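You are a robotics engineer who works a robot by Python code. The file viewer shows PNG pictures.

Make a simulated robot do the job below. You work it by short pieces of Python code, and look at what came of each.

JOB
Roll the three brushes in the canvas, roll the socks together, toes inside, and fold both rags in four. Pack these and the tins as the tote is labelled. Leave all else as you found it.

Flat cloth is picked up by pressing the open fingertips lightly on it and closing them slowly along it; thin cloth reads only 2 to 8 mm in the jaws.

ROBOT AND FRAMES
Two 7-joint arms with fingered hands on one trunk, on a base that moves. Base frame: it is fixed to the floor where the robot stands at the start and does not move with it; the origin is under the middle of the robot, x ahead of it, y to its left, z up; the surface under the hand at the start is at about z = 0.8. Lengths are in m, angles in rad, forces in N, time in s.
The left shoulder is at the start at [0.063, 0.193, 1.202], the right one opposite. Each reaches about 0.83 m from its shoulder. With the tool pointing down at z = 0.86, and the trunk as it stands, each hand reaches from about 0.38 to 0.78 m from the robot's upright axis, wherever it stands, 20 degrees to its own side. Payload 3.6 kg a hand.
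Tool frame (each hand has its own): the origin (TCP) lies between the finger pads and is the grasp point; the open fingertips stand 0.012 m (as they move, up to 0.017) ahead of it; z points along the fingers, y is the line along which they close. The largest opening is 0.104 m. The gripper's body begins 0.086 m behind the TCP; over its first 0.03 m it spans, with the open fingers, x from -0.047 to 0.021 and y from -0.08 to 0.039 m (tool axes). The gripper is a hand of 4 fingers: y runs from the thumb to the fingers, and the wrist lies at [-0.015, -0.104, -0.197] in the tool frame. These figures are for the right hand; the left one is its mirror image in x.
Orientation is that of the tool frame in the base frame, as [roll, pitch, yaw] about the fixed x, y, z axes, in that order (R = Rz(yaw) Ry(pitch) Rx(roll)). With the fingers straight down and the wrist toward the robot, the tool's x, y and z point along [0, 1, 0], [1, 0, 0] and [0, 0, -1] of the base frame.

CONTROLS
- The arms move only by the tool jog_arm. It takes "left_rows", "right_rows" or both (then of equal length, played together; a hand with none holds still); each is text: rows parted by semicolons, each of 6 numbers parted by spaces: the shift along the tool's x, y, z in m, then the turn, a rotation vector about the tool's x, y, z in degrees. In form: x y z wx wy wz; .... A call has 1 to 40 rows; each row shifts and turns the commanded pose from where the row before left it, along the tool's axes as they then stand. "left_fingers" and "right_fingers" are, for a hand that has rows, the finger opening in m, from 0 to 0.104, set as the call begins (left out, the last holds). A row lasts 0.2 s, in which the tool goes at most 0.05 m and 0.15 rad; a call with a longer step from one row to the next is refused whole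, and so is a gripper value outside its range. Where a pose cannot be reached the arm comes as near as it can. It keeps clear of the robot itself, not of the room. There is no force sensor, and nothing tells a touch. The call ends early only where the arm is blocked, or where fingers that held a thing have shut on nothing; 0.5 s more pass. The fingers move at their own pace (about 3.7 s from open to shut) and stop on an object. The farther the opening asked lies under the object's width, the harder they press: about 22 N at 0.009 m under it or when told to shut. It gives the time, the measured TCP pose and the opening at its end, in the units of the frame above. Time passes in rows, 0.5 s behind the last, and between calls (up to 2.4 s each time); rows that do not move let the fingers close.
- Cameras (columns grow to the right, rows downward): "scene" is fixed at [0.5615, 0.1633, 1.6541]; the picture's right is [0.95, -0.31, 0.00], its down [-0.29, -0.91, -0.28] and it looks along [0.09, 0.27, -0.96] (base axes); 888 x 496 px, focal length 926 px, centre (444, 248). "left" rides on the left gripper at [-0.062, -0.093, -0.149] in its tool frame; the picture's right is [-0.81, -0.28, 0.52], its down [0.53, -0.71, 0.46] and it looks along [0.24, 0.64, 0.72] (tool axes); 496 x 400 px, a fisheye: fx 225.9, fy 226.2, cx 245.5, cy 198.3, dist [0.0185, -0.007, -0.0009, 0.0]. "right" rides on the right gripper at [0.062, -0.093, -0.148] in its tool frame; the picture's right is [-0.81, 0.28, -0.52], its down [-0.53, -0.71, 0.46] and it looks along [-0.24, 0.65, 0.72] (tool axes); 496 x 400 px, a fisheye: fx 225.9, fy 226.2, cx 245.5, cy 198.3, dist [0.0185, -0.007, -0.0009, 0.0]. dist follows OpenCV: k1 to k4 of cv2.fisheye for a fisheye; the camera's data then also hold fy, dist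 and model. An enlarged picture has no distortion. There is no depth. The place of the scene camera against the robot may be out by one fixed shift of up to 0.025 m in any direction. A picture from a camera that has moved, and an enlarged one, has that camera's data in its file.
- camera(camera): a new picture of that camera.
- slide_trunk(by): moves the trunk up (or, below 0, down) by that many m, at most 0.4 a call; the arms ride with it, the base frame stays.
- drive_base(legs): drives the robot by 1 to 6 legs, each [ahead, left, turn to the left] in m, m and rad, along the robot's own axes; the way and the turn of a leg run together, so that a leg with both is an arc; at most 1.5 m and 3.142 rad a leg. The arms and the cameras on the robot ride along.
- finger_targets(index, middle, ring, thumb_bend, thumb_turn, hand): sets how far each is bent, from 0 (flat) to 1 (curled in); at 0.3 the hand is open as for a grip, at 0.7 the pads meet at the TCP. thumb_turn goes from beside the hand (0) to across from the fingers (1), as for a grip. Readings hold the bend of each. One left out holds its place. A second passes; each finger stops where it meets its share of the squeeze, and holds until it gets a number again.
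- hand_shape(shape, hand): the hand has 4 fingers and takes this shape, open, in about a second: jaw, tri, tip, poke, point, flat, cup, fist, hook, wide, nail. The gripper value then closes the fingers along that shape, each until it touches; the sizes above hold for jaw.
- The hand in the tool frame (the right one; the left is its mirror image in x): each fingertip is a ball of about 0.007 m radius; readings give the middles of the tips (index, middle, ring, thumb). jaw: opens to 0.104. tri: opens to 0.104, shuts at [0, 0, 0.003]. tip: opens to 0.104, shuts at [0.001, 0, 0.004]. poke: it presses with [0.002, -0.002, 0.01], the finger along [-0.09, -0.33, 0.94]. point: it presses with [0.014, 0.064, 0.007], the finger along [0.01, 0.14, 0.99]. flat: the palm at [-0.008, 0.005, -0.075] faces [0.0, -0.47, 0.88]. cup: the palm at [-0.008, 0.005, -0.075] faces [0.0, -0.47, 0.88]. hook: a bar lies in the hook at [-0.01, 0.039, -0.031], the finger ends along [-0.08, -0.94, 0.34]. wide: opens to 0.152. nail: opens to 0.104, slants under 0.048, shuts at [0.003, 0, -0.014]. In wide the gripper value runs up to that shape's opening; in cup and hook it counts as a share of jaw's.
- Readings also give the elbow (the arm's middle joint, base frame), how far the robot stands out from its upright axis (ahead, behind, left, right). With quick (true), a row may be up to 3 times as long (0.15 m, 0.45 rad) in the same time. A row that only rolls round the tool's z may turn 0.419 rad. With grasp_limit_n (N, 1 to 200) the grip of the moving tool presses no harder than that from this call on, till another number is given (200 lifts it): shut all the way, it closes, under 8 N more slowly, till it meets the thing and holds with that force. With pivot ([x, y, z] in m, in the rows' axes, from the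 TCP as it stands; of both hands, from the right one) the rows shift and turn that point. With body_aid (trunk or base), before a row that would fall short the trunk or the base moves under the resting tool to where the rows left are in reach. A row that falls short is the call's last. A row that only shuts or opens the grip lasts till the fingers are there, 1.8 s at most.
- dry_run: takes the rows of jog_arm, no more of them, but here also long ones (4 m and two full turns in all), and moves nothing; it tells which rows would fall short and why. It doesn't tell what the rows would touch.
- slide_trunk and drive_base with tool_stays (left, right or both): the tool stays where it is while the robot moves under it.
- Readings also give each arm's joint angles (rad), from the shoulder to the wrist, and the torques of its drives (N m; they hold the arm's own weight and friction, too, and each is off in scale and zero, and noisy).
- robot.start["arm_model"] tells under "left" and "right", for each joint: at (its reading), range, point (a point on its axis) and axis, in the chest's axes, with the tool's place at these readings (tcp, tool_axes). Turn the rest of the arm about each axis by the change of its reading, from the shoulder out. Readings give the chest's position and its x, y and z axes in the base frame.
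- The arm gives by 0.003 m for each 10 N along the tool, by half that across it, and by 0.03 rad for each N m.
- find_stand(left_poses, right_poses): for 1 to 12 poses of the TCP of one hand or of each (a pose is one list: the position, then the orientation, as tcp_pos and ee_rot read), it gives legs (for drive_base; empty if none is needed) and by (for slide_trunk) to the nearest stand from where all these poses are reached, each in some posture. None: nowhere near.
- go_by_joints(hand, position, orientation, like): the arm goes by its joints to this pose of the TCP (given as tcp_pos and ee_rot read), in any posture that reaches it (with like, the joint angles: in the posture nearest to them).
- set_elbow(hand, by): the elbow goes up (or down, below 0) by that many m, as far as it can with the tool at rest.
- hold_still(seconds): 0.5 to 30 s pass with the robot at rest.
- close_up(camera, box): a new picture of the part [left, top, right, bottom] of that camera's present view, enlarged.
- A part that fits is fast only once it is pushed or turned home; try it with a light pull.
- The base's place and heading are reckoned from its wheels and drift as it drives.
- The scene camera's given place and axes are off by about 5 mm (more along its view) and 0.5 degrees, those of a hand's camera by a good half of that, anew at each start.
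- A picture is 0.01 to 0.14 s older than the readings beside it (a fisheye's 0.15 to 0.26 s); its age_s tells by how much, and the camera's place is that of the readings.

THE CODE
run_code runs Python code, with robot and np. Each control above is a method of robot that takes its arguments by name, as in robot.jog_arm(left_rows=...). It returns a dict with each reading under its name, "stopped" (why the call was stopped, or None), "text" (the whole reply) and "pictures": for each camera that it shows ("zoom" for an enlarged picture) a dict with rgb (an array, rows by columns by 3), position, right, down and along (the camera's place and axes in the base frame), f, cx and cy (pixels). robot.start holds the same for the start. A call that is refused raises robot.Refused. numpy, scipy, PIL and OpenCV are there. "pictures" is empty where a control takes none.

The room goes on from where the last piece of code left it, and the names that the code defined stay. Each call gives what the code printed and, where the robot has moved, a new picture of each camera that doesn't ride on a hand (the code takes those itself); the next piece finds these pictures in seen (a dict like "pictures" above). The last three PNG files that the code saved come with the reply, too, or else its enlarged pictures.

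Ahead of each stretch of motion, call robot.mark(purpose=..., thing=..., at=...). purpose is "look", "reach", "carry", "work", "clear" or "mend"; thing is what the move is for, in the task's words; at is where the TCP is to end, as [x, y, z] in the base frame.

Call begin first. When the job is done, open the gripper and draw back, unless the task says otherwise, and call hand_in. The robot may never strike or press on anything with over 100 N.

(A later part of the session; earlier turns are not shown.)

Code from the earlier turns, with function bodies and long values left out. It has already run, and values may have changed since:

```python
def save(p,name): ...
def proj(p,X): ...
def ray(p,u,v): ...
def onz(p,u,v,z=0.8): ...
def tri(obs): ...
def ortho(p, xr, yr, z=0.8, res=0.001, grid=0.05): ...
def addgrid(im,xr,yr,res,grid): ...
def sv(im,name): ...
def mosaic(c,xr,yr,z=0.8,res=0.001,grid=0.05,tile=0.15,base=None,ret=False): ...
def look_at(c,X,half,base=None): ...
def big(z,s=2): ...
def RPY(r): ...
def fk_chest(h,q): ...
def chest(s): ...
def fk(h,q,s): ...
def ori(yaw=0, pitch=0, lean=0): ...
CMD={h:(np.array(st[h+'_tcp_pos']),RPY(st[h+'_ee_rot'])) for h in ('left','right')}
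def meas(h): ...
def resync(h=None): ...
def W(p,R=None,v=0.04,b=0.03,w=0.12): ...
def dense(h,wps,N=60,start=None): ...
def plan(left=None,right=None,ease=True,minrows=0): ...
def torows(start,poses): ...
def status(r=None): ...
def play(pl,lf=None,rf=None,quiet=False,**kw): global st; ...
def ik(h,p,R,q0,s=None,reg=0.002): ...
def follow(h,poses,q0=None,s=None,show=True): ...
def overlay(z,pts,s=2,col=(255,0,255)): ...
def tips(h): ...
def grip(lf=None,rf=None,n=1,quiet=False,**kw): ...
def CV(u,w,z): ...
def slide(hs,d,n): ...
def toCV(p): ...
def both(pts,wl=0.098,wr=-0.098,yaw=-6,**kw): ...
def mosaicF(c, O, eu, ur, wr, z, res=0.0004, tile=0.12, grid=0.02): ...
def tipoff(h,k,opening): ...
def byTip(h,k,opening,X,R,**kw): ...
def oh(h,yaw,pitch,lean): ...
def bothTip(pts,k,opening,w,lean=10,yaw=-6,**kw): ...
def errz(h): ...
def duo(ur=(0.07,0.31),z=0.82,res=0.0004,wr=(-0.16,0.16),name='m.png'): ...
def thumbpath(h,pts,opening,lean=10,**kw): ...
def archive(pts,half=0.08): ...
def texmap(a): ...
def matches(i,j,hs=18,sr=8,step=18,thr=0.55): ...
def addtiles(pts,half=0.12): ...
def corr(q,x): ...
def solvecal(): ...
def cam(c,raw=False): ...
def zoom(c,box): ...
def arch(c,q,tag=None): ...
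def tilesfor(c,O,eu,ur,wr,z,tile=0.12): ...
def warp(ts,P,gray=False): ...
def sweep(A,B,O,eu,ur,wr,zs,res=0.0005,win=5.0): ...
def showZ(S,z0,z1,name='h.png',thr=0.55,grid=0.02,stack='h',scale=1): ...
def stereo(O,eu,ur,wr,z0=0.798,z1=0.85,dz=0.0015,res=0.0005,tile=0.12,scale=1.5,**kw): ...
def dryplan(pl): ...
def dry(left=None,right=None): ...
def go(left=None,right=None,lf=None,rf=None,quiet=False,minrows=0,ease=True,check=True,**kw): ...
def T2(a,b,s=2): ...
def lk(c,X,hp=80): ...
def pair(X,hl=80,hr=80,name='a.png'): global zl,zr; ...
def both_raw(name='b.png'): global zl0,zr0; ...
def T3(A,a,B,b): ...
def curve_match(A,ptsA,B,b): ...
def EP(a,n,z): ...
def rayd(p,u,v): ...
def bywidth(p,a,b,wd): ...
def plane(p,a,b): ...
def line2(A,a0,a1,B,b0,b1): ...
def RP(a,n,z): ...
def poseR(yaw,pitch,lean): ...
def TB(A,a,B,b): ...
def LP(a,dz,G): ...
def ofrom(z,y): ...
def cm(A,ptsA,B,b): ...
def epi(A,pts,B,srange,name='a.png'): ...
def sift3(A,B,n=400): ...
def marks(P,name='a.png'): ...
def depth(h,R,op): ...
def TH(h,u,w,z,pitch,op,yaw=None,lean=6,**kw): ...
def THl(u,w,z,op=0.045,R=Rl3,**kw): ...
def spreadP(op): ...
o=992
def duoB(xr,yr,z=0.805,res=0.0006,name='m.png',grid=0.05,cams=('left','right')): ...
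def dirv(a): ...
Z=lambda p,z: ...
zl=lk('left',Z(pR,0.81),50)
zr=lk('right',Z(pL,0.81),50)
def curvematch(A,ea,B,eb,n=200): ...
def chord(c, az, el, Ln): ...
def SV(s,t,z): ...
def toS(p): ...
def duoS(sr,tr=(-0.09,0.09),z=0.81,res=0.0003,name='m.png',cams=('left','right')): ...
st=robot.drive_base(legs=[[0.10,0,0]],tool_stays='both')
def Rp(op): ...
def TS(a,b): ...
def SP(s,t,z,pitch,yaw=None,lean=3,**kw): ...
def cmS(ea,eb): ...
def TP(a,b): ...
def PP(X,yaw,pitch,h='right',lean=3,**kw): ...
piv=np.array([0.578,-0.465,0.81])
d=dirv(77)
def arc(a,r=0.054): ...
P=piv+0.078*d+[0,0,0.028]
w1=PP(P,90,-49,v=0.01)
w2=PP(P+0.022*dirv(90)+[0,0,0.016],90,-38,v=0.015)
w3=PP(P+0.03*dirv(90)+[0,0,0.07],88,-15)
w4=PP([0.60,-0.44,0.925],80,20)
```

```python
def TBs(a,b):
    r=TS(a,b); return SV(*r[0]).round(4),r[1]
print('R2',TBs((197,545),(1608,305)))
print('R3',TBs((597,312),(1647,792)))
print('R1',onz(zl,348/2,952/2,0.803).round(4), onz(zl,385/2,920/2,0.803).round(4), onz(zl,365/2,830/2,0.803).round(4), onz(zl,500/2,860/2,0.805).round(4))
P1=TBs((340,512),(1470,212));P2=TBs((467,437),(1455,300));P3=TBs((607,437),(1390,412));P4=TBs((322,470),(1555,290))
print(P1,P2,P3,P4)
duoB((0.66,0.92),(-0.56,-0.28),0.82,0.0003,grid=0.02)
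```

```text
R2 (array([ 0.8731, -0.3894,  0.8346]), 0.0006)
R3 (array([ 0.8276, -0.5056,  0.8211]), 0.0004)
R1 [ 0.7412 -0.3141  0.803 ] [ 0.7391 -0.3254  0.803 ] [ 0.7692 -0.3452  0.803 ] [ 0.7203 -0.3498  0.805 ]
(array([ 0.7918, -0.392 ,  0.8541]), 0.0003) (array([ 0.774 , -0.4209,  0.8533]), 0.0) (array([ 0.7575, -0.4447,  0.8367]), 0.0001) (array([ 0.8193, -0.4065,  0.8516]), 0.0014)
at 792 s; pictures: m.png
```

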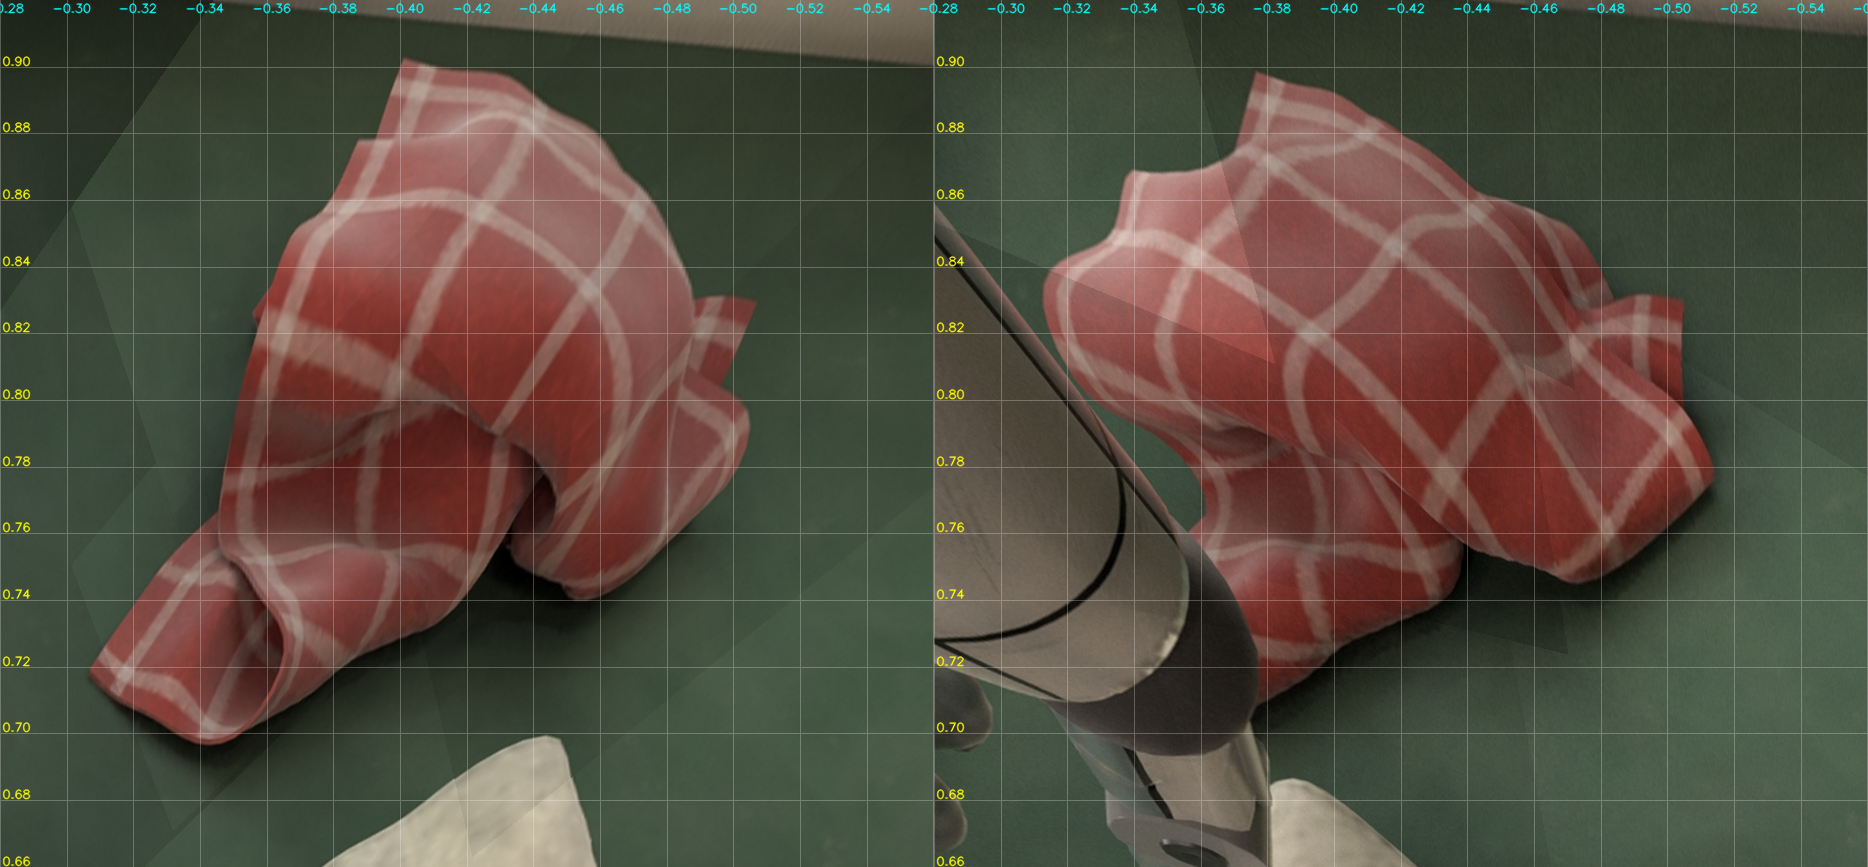

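```python
zl0=zl; 
print({k:v for k,v in st.items() if k not in ('pictures','text')})
wl=W([0.73,-0.31,0.875],oh('left',-70,12,3))
wl2=W([0.735,-0.325,0.815],oh('left',-70,15,3))
print(dry([wl,wl2],None))
```

```text
{'stopped': None, 'clock': 791.5, 'left_tcp_pos': [0.5203, -0.1998, 0.9001], 'left_ee_rot': [3.142, 0.089, 1.133], 'left_opening': 0.021, 'left_shape': 'jaw', 'left_bend': [0.61, 0.61, 0.62, 0.62, 1.0], 'left_fingertips': [[-0.0064, 0.0182, 0.0041], [0.0111, 0.0177, 0.0042], [0.0282, 0.0184, -0.0007], [-0.0003, -0.019, 0.0027]], 'left_joint angles': [1.194, 1.44, -1.115, 2.272, 0.937, -0.778, 0.691], 'left_joint torques': [7.24, 6.22, 6.16, 2.4, -0.14, 0.41, 0.13], 'left_elbow': [0.25, 0.083, 1.1621], 'right_tcp_pos': [0.6, -0.4418, 0.9289], 'right_ee_rot': [2.79, -0.048, 2.986], 'right_opening': 0.0195, 'right_shape': 'jaw', 'right_bend': [0.63, 0.62, 0.62, 0.64, 1.0], 'right_fingertips': [[0.006, 0.0167, 0.004], [-0.0108, 0.0164, 0.0042], [-0.0274, 0.0163, 0.0], [0.0, -0.0179, 0.003]], 'right_joint angles': [1.408, 0.559, -1.037, 1.485, 1.826, -1.016, -0.913], 'right_joint torques': [17.16, 1.33, 6.06, 2.38, 0.7, 0.91, 0.24], 'right_elbow': [0.354, -0.766, 1.057], "right joints allow a turn about the tool's z of": [3.491, -2.269], 'trunk travel left (down, up)': [-0.434, 0.103], 'robot x, y, heading': [0.0879, -0.405, -0.093], 'stands out': [0.58, 0.26, 0.57, 0.42], 'chest position': [0.1308, -0.4068, 1.2106], 'chest axes': [[0.9013, -0.0848, -0.4249], [0.0936, 0.9956, 0.0], [0.423, -0.0397, 0.9052]]}
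True
at 792 s; pictures: scene
```

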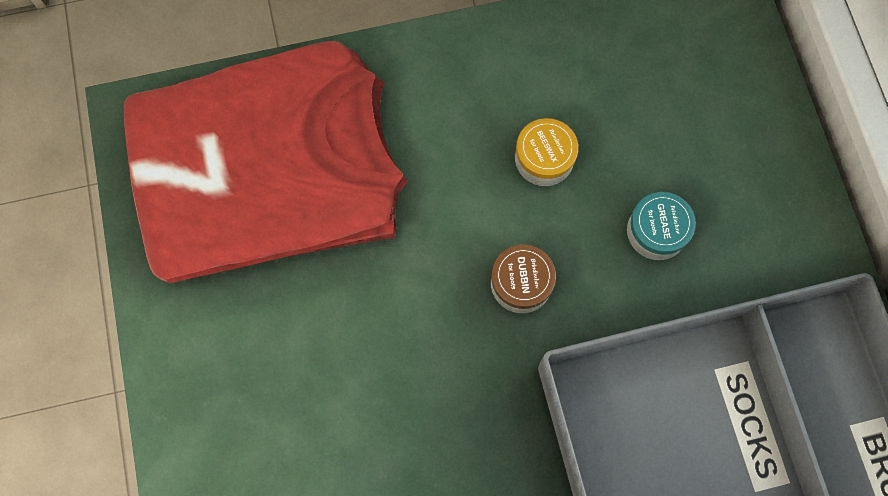

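```python
robot.mark(purpose='reach',thing='red rag',at=[0.73,-0.31,0.875])
go(left=[W([0.63,-0.26,0.915],oh('left',-48,6,4)),wl],right=[W([0.63,-0.52,0.95],oh('right',40,10,5))],lf=0.035,rf=0.03)
robot.hold_still(seconds=0.5)
pair(np.array([0.735,-0.335,0.81]),50,35)
```

```text
left: p=[ 0.7297 -0.3106  0.8752] err=[-0.3 -0.6  0.2]mm 0.4deg open=0.0328 q=[ 1.49  0.56 -1.01  0.92  1.84 -1.06 -1.1 ]
right: p=[ 0.6297 -0.5211  0.9503] err=[-0.3 -1.1  0.3]mm 0.4deg open=0.0304 q=[ 1.5   0.78 -1.13  1.78  1.24 -0.87  0.12]
t 793.6 stopped None chest [0.1308, -0.407, 1.2103] base [0.0879, -0.4051, -0.093]
right pic starts at col 992 (992, 992, 3) (992, 992, 3)
at 794 s; pictures: scene, a.png
```

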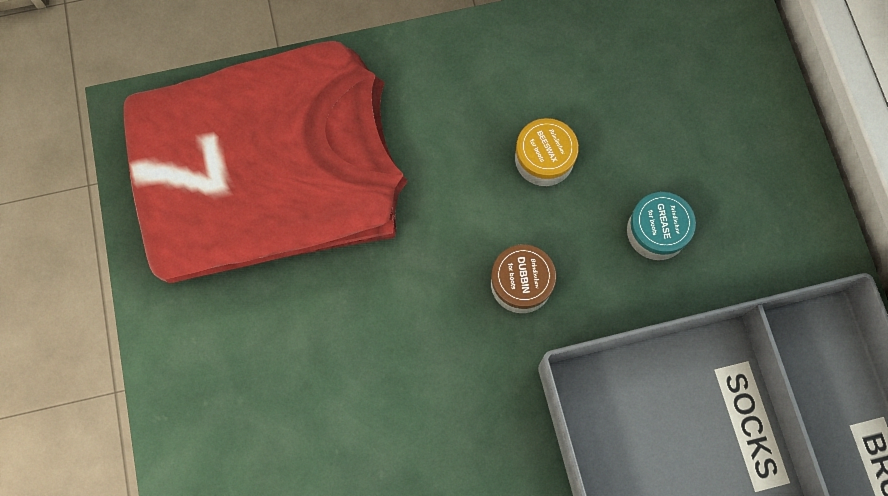

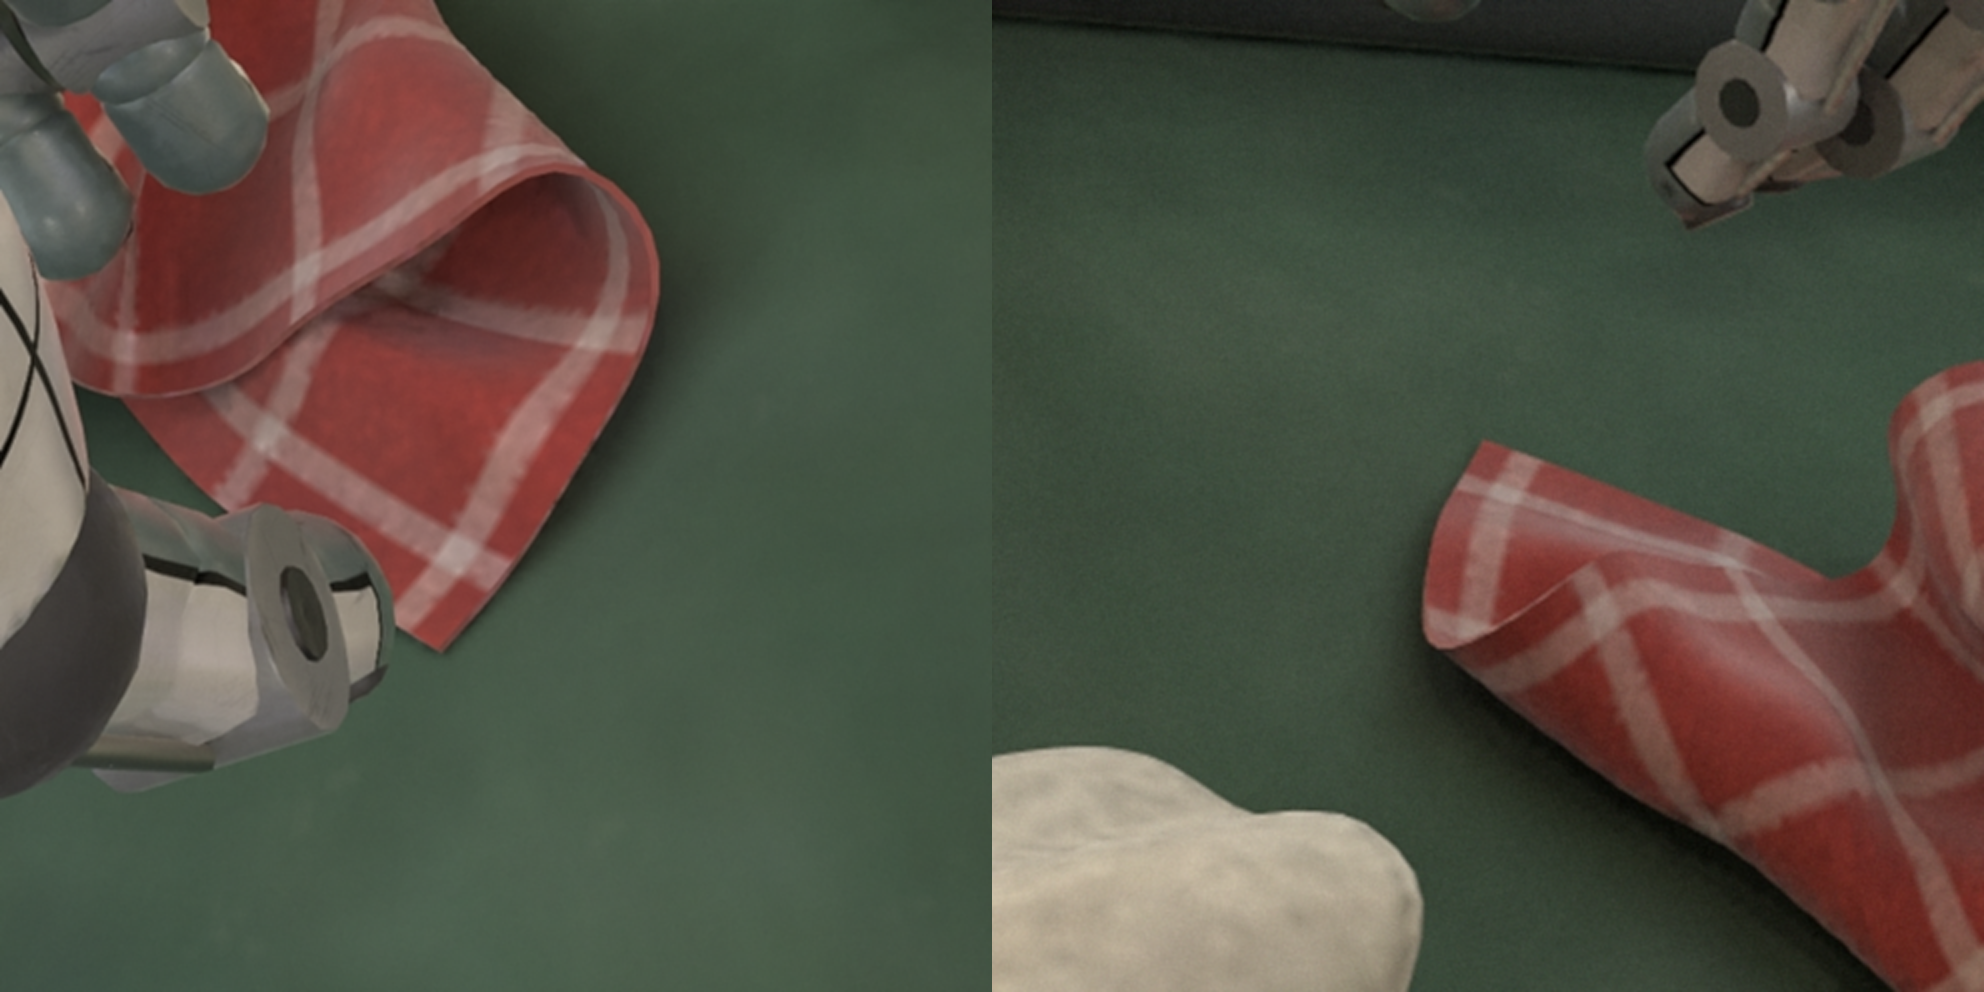

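```python
def TBs(a,b):
    r=TB(zl,a,zr,(b[0]-o,b[1])); return r
print('R1',TBs((443,652),(1485,441)))
print('x00',TBs((455,555),(1507,495)))
print('x01',TBs((265,442),(1730,560)))
print('edge1',TBs((640,335),(1425,620)))
print('edge1b',TBs((228,505),(1742,540)))
print('loop',TBs((485,192),(1590,565)),TBs((505,158),(1605,610)))
print('s3',TBs((310,272),(1755,610)))
```

```text
R1 (array([ 0.7412, -0.3144,  0.8034]), array([0.0008, 0.0008]))
x00 (array([ 0.7392, -0.3256,  0.8044]), array([0.0003, 0.0003]))
x01 (array([ 0.7665, -0.3442,  0.807 ]), array([0.0005, 0.0005]))
edge1 (array([ 0.7135, -0.3485,  0.8081]), array([0., 0.]))
edge1b (array([ 0.7737, -0.3381,  0.8035]), array([0.0007, 0.0007]))
loop (array([ 0.725 , -0.3588,  0.8287]), array([0.0003, 0.0003])) (array([ 0.724 , -0.3651,  0.8269]), array([0.0009, 0.0009]))
s3 (array([ 0.7556, -0.3615,  0.8176]), array([0.0004, 0.0004]))
at 794 s; pictures: none, as the robot has not moved
```

```python
u=dirv(-55); Rg=oh('left',-55,3,0)
E=np.array([0.7336,-0.3237,0])
Pg=Z(E+0.013*u,0.8110)
ws=[W(Z(Pg-0.014*u+[0.002,0.004,0],0.835),Rg),W(Z(Pg-0.012*u+[0.001,0.003,0],0.817),Rg,v=0.015),W(Z(Pg,0.8155),Rg,v=0.01),W(Pg,Rg,v=0.005)]
print(dry(ws,None))
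robot.mark(purpose='reach',thing='red rag',at=list(map(float,Pg)))
go(left=ws,lf=0.036)
print(tips('left'))
pair(np.array([0.742,-0.335,0.81]),55,30)
```

```text
True
left: p=[ 0.7414 -0.3339  0.8142] err=[0.3 0.4 3.2]mm 0.3deg open=0.0359 q=[ 1.49  0.5  -1.21  0.97  1.54 -0.79 -0.63]
right: p=[ 0.6293 -0.5206  0.9501] err=[-0.7 -0.6  0.1]mm 0.5deg open=0.0304 q=[ 1.5   0.78 -1.13  1.78  1.24 -0.87  0.12]
t 796.2 stopped None chest [0.1302, -0.4069, 1.2103] base [0.0879, -0.405, -0.093]
[[ 0.75073578 -0.35856896  0.81142593]
 [ 0.76569059 -0.34802481  0.8104856 ]
 [ 0.77801886 -0.33893696  0.81614377]
 [ 0.72513525 -0.31191234  0.81019616]]
right pic starts at col 992 (992, 992, 3) (992, 992, 3)
at 796 s; pictures: scene, a.png
```

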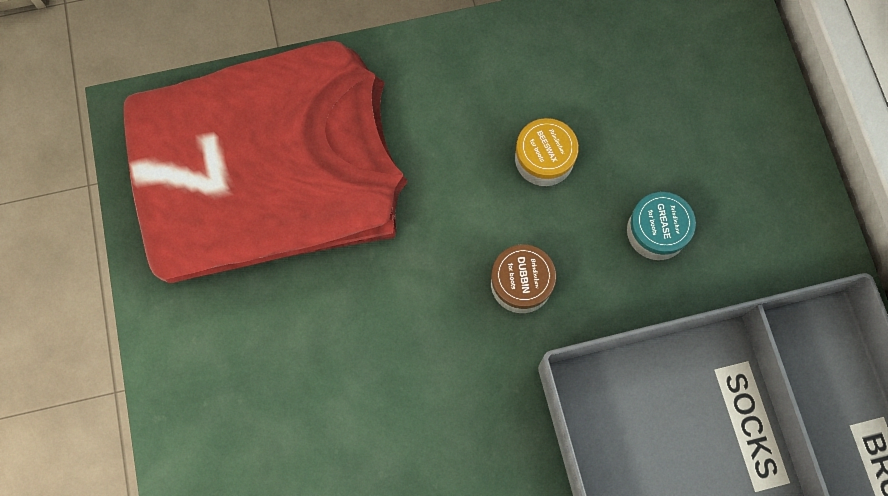

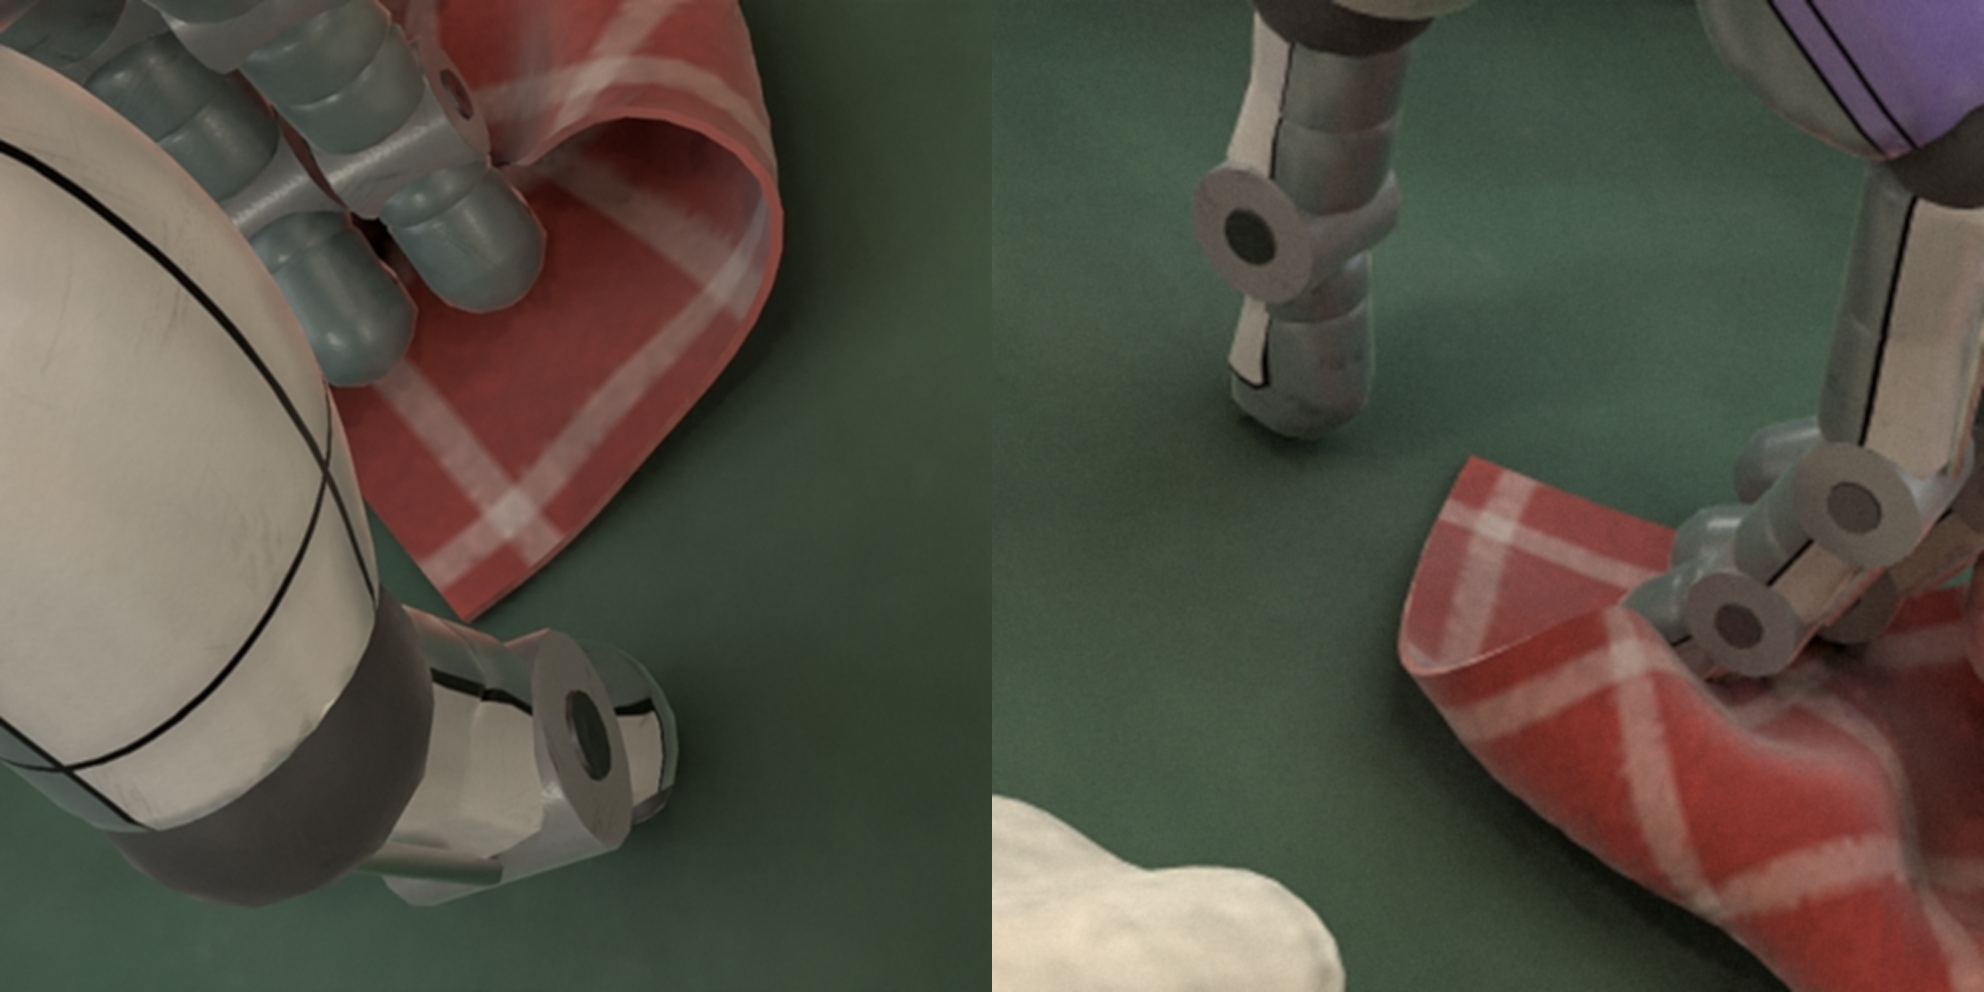

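```python
print('R1',TBs((468,622),(1472,457)))
print('x00',TBs((512,510),(1497,527)))
print('edge a',TBs((550,555),(1440,512)))
print('edge1',TBs((755,305),(1412,665)))
```

```text
R1 (array([ 0.7458, -0.321 ,  0.8042]), array([0.0005, 0.0005]))
x00 (array([ 0.7435, -0.3325,  0.8046]), array([0.0002, 0.0002]))
edge a (array([ 0.7379, -0.3286,  0.8039]), array([0., 0.]))
edge1 (array([ 0.719 , -0.3542,  0.8085]), array([0.0002, 0.0002]))
at 796 s; pictures: none, as the robot has not moved
```

```python
def jplan(h,F0,u_deg,op0,zf,zt,drag=0.0,lean=0,opend=0.002,extra=1,pmax=18):
    # F0: xy of the finger line on the tool's y axis; fingers stay (or drag back), thumb advances
    u=dirv(u_deg); pl=[]; op=op0; n=int(np.ceil((op0-opend)/0.0056))
    for i in range(1,n+1):
        op=max(opend,op0-0.0056*i); D=op+0.015; f=i/n
        p=min(pmax,np.degrees(np.arcsin(np.clip((zf-zt+0.0013)/D,-0.9,0.9))))
        R=oh(h,u_deg,p,lean)
        F=Z(np.array(F0,float)-drag*f*u,zf)
        pl.append((F-R@np.array([0,D/2,0.004]),R))
    return pl+[pl[-1]]*extra
F0=Pg+0.0255*u
pl=jplan('left',F0,-55,0.036,0.8098,0.8072,drag=0.005)
robot.mark(purpose='work',thing='red rag',at=list(map(float,pl[-1][0])))
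play({'left':pl},lf=0.0,grasp_limit_n=15)
print(tips('left'))
pair(np.array([0.745,-0.34,0.81]),55,30)
```

```text
left: p=[ 0.7481 -0.3427  0.8166] err=[0.6 0.9 4.9]mm 0.3deg open=0.0 q=[ 1.39  0.53 -1.09  1.    1.65 -0.67 -0.8 ]
right: p=[ 0.629  -0.5204  0.9505] err=[-1.  -0.4  0.5]mm 0.4deg open=0.0304 q=[ 1.5   0.78 -1.13  1.78  1.24 -0.87  0.12]
t 798.3 stopped None chest [0.1298, -0.4066, 1.2102] base [0.0879, -0.4051, -0.093]
[[ 0.74428264 -0.34788258  0.81359524]
 [ 0.75743367 -0.33686402  0.81220183]
 [ 0.77115155 -0.32594148  0.81480334]
 [ 0.74384334 -0.33459929  0.81058507]]
right pic starts at col 992 (992, 992, 3) (992, 992, 3)
at 799 s; pictures: scene, a.png
```

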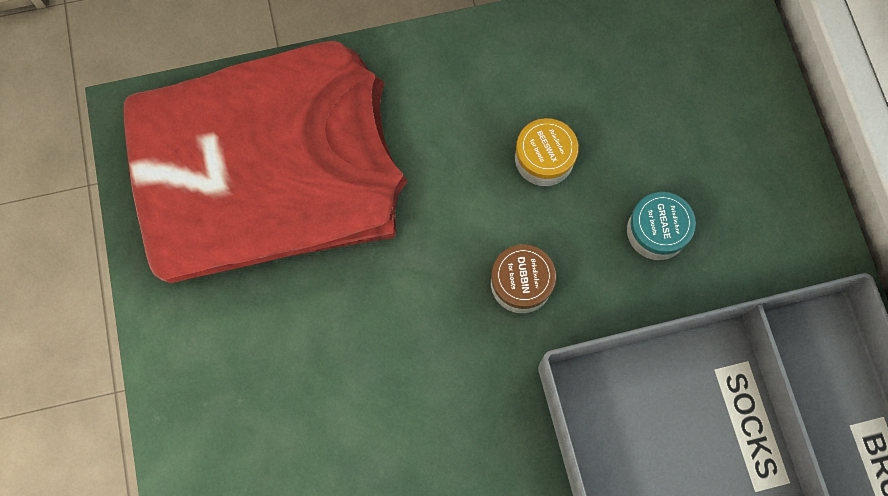

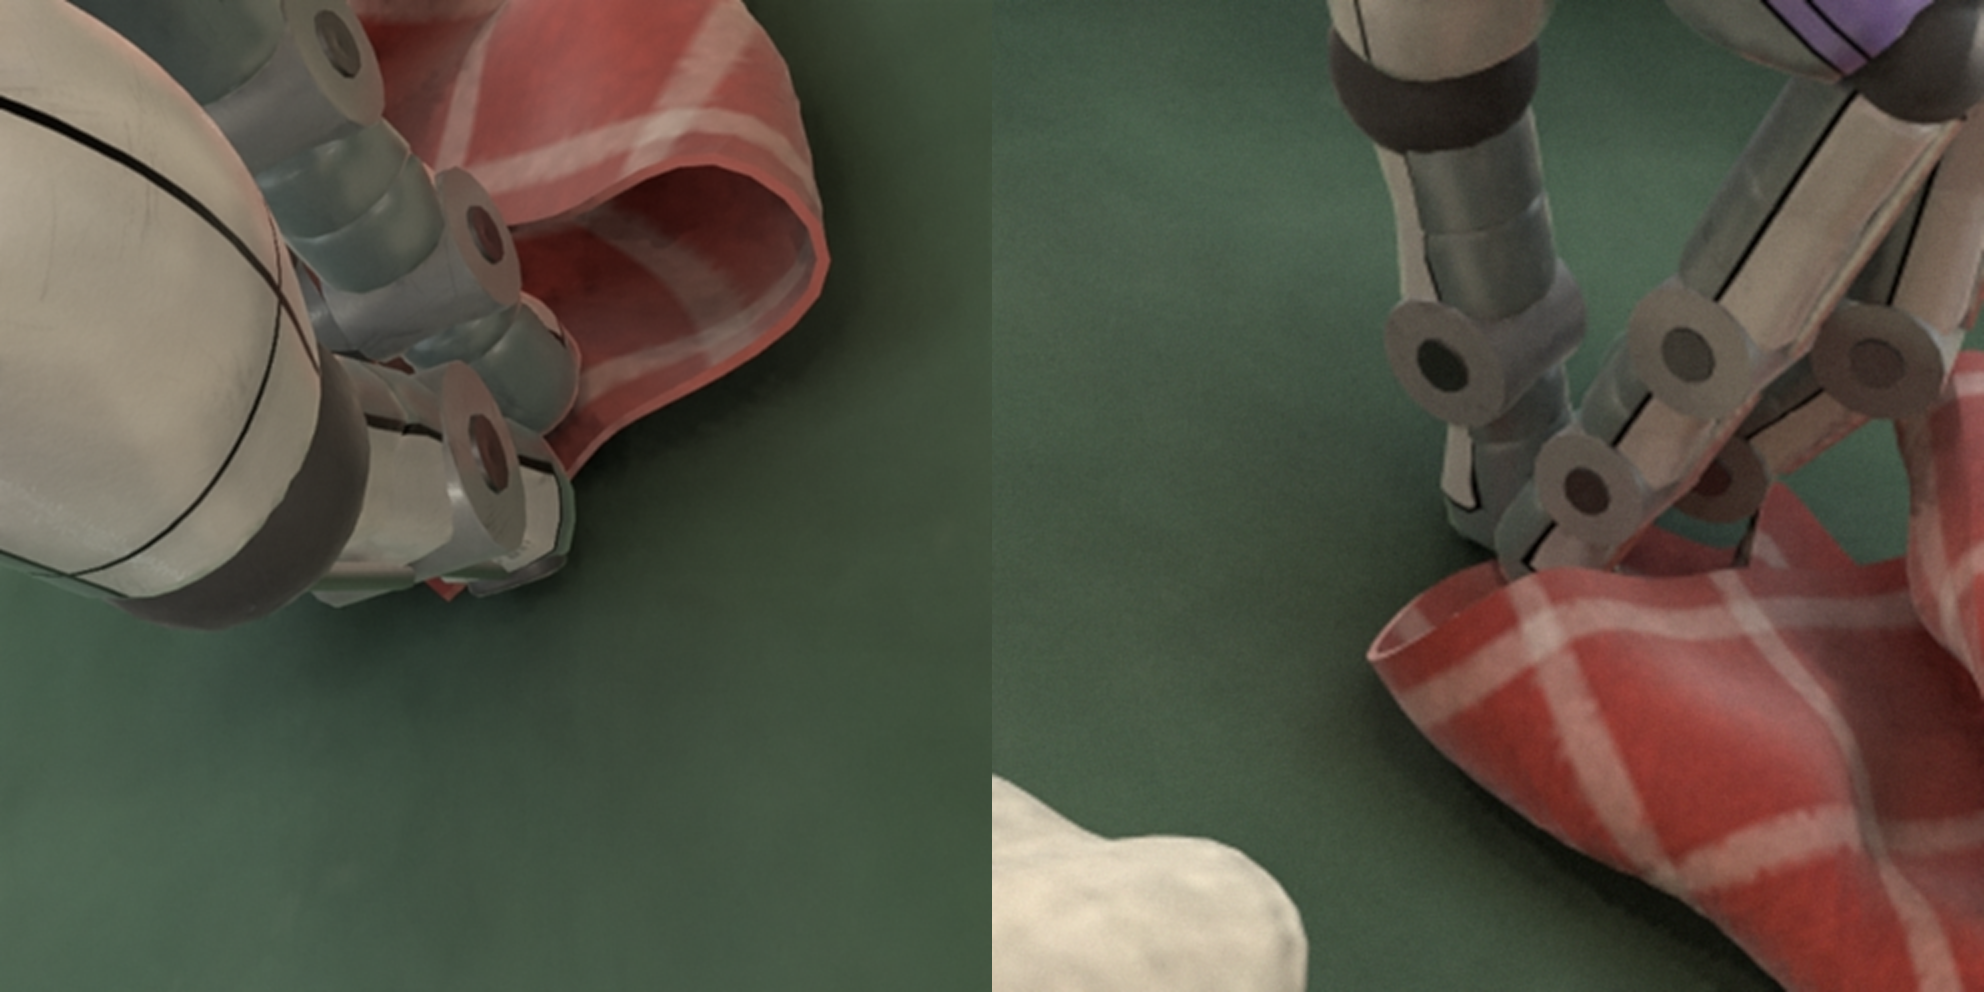

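```python
p,R=CMD['left']
robot.mark(purpose='work',thing='red rag',at=list(map(float,p+[0,0,0.025])))
try: go(left=[W(p+[0,0,0.025],R,v=0.012)])
except Exception as e: print(e)
pair(np.array([0.745,-0.34,0.815]),55,30)
```

```text
left: p=[ 0.7474 -0.3435  0.8364] err=[-0.1  0.1 -0.3]mm 0.2deg open=0.0 q=[ 1.41  0.56 -1.1   1.08  1.62 -0.69 -0.72]
right: p=[ 0.6299 -0.5207  0.9502] err=[-0.1 -0.7  0.2]mm 0.5deg open=0.0304 q=[ 1.5   0.78 -1.13  1.78  1.24 -0.87  0.12]
t 800.1 stopped None chest [0.1309, -0.4069, 1.2101] base [0.0879, -0.405, -0.093]
right pic starts at col 992 (992, 992, 3) (992, 992, 3)
at 801 s; pictures: scene, a.png
```

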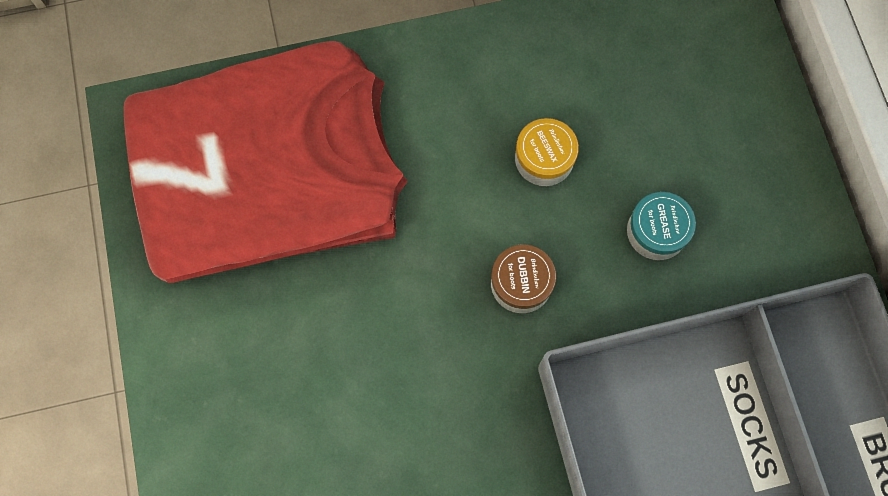

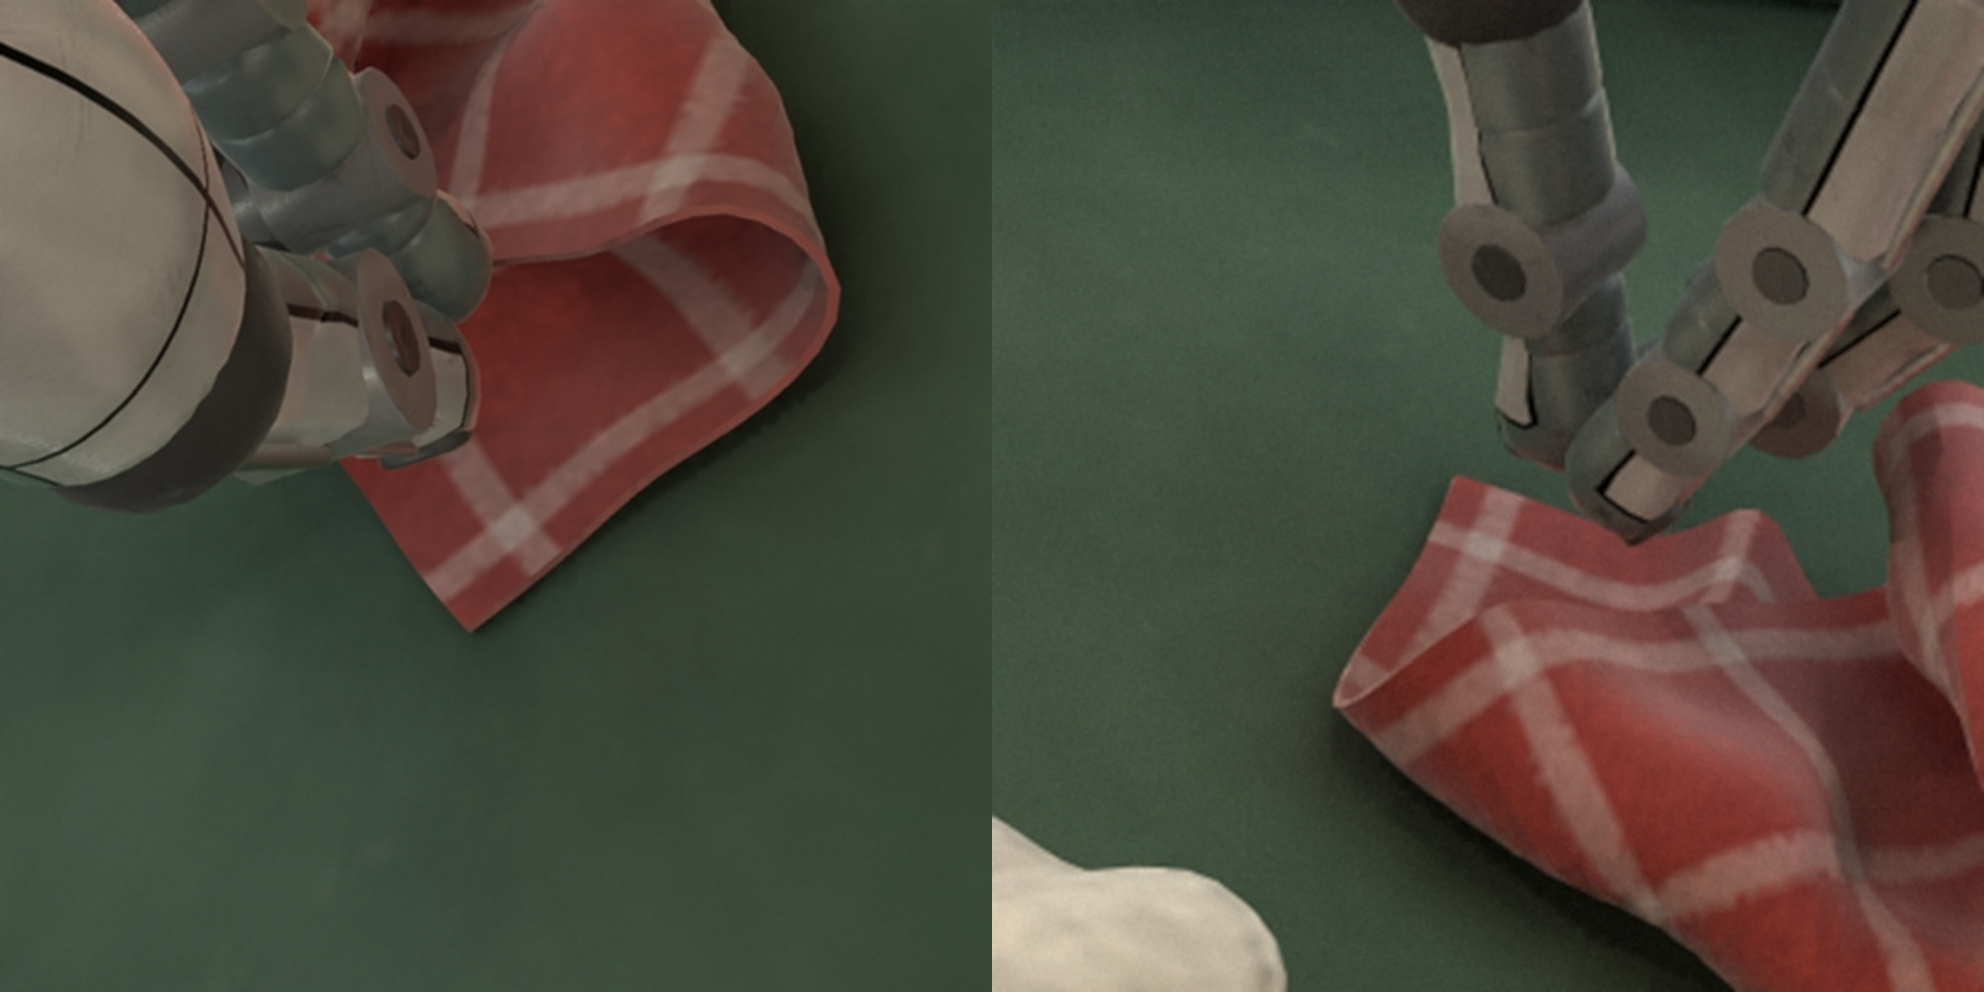

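```python
print('R1',TBs((470,632),(1453,477)))
print('x00',TBs((513,530),(1485,548)))
print('edge a',TBs((550,570),(1430,532)))
print('edge1',TBs((768,398),(1356,660)))
print('loop tip',TBs((838,300),(1336,705)))
print('edge2',TBs((655,222),(1490,610)), TBs((680,172),(1518,660)))
print('hump',onz(zr,(1745-o)/2,512/2,0.812), onz(zr,(1745-o)/2,512/2,0.818))
for yaw,pit in [(90,30),(75,25),(60,25),(60,10)]:
    print(yaw,pit,dry(None,[W([0.80,-0.53,0.87],oh('right',yaw,pit,3)),W([0.815,-0.50,0.818],oh('right',yaw,pit,3))]))
```

```text
R1 (array([ 0.7493, -0.3247,  0.8039]), array([0.0006, 0.0006]))
x00 (array([ 0.7477, -0.3363,  0.804 ]), array([0.0005, 0.0005]))
edge a (array([ 0.7418, -0.3327,  0.8037]), array([0.0006, 0.0006]))
edge1 (array([ 0.7197, -0.3527,  0.8071]), array([0.0008, 0.0008]))
loop tip (array([ 0.7114, -0.3615,  0.8116]), array([0.0003, 0.0003]))
edge2 (array([ 0.7253, -0.362 ,  0.8257]), array([0.0003, 0.0003])) (array([ 0.7253, -0.3688,  0.8248]), array([0.0007, 0.0007]))
hump [ 0.78112418 -0.34135496  0.812     ] [ 0.77512588 -0.34610595  0.818     ]
DRY: ['right hand would fall short: row 6, 7, 8, 9, 10, 11 (row 6: the arm is stretched; short by 0.012 m and 0.052 rad; no clear posture reaches the last pose from here; it does with the base 0.1 m ahead and 0.0 to the left and the trunk moved by -0.3; with body_aid the robot looks for a place from which the rows are in reach)']
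90 30 False
DRY: ['right hand would fall short: row 5, 6, 7, 8 (row 5: the arm is stretched; short by 0.023 m and 0.07 rad; the last pose is in reach with the trunk moved by -0.3 m; with body_aid the robot looks for a place from which the rows are in reach)']
75 25 False
DRY: ['right hand would fall short: row 6, 7, 8 (row 6: the arm is stretched; short by 0.036 m and 0.07 rad; the last pose is in reach with the trunk moved by -0.15 m; with body_aid the robot looks for a place from which the rows are in reach)']
60 25 False
DRY: ['right hand would fall short: row 5, 6, 7, 8 (row 5: the arm is stretched; short by 0.005 m and 0.0 rad; the last pose is in reach with the trunk moved by -0.2 m; with body_aid the robot looks for a place from which the rows are in reach)']
60 10 False
at 801 s; pictures: scene
```

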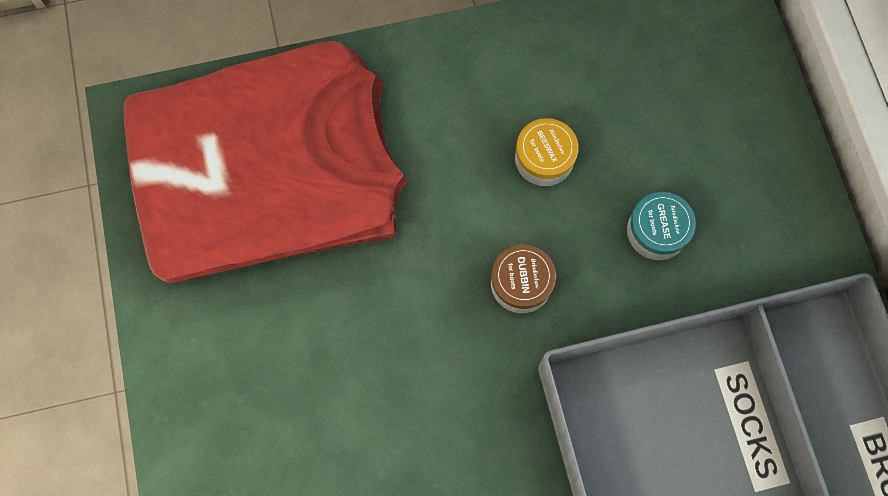

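```python
Rg=oh('left',5,8,3)
Pg=np.array([0.724,-0.373,0.8205])
ws=[W([0.733,-0.355,0.858],oh('left',-25,12,3)),W(Z(Pg,0.85),Rg),W(Pg,Rg,v=0.015)]
print(dry(ws,[W([0.60,-0.56,0.97],oh('right',40,10,5))]))
for k in ('index','middle','ring','thumb'): print(k,(Pg+Rg@tipoff('left',k,0.034)).round(4))
```

```text
True
index [ 0.7492 -0.377   0.8203]
middle [ 0.7479 -0.3601  0.8194]
ring [ 0.7459 -0.343   0.8225]
thumb [ 0.7003 -0.3752  0.8141]
at 801 s; pictures: scene
```

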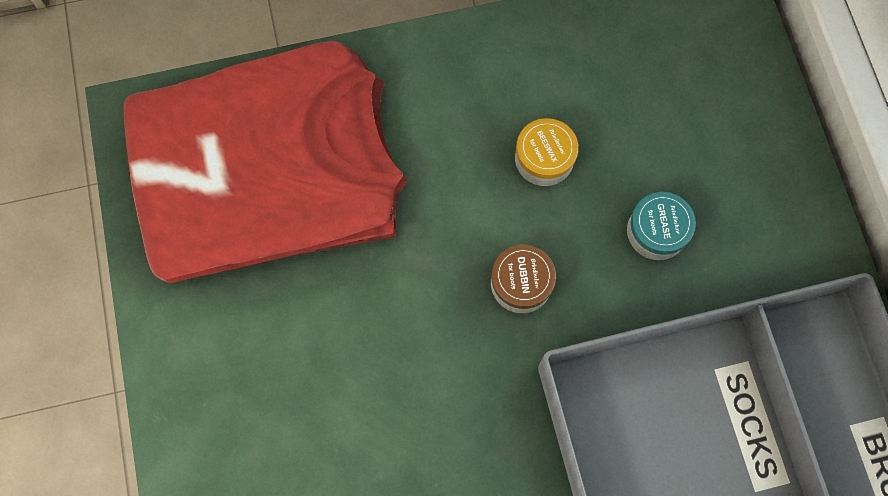

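```python
Rg=oh('left',0,8,3)
Pg=np.array([0.725,-0.374,0.819])
ws=[W([0.733,-0.355,0.858],oh('left',-28,12,3)),W(Z(Pg,0.85),Rg),W(Pg,Rg,v=0.015)]
robot.mark(purpose='mend',thing='red rag',at=list(map(float,Pg)))
go(left=ws,right=[W([0.60,-0.58,0.97],oh('right',35,10,5))],lf=0.036,quiet=True)
grip(lf=0.0,grasp_limit_n=15)
pair(np.array([0.73,-0.365,0.815]),55,30)
```

```text
left: p=[ 0.7251 -0.3741  0.8187] err=[ 0.1 -0.1 -0.3]mm 0.3deg open=0.0 q=[ 1.28  0.44 -1.11  1.43  0.26 -1.1   1.11]
right: p=[ 0.5997 -0.5801  0.9701] err=[-0.3 -0.1  0.1]mm 0.2deg open=0.0304 q=[ 1.46  0.99 -1.07  1.94  1.26 -0.88  0.19]
t 805.5 stopped None chest [0.1308, -0.4069, 1.2105] base [0.0879, -0.405, -0.093]
right pic starts at col 992 (992, 992, 3) (992, 992, 3)
at 806 s; pictures: scene, a.png
```

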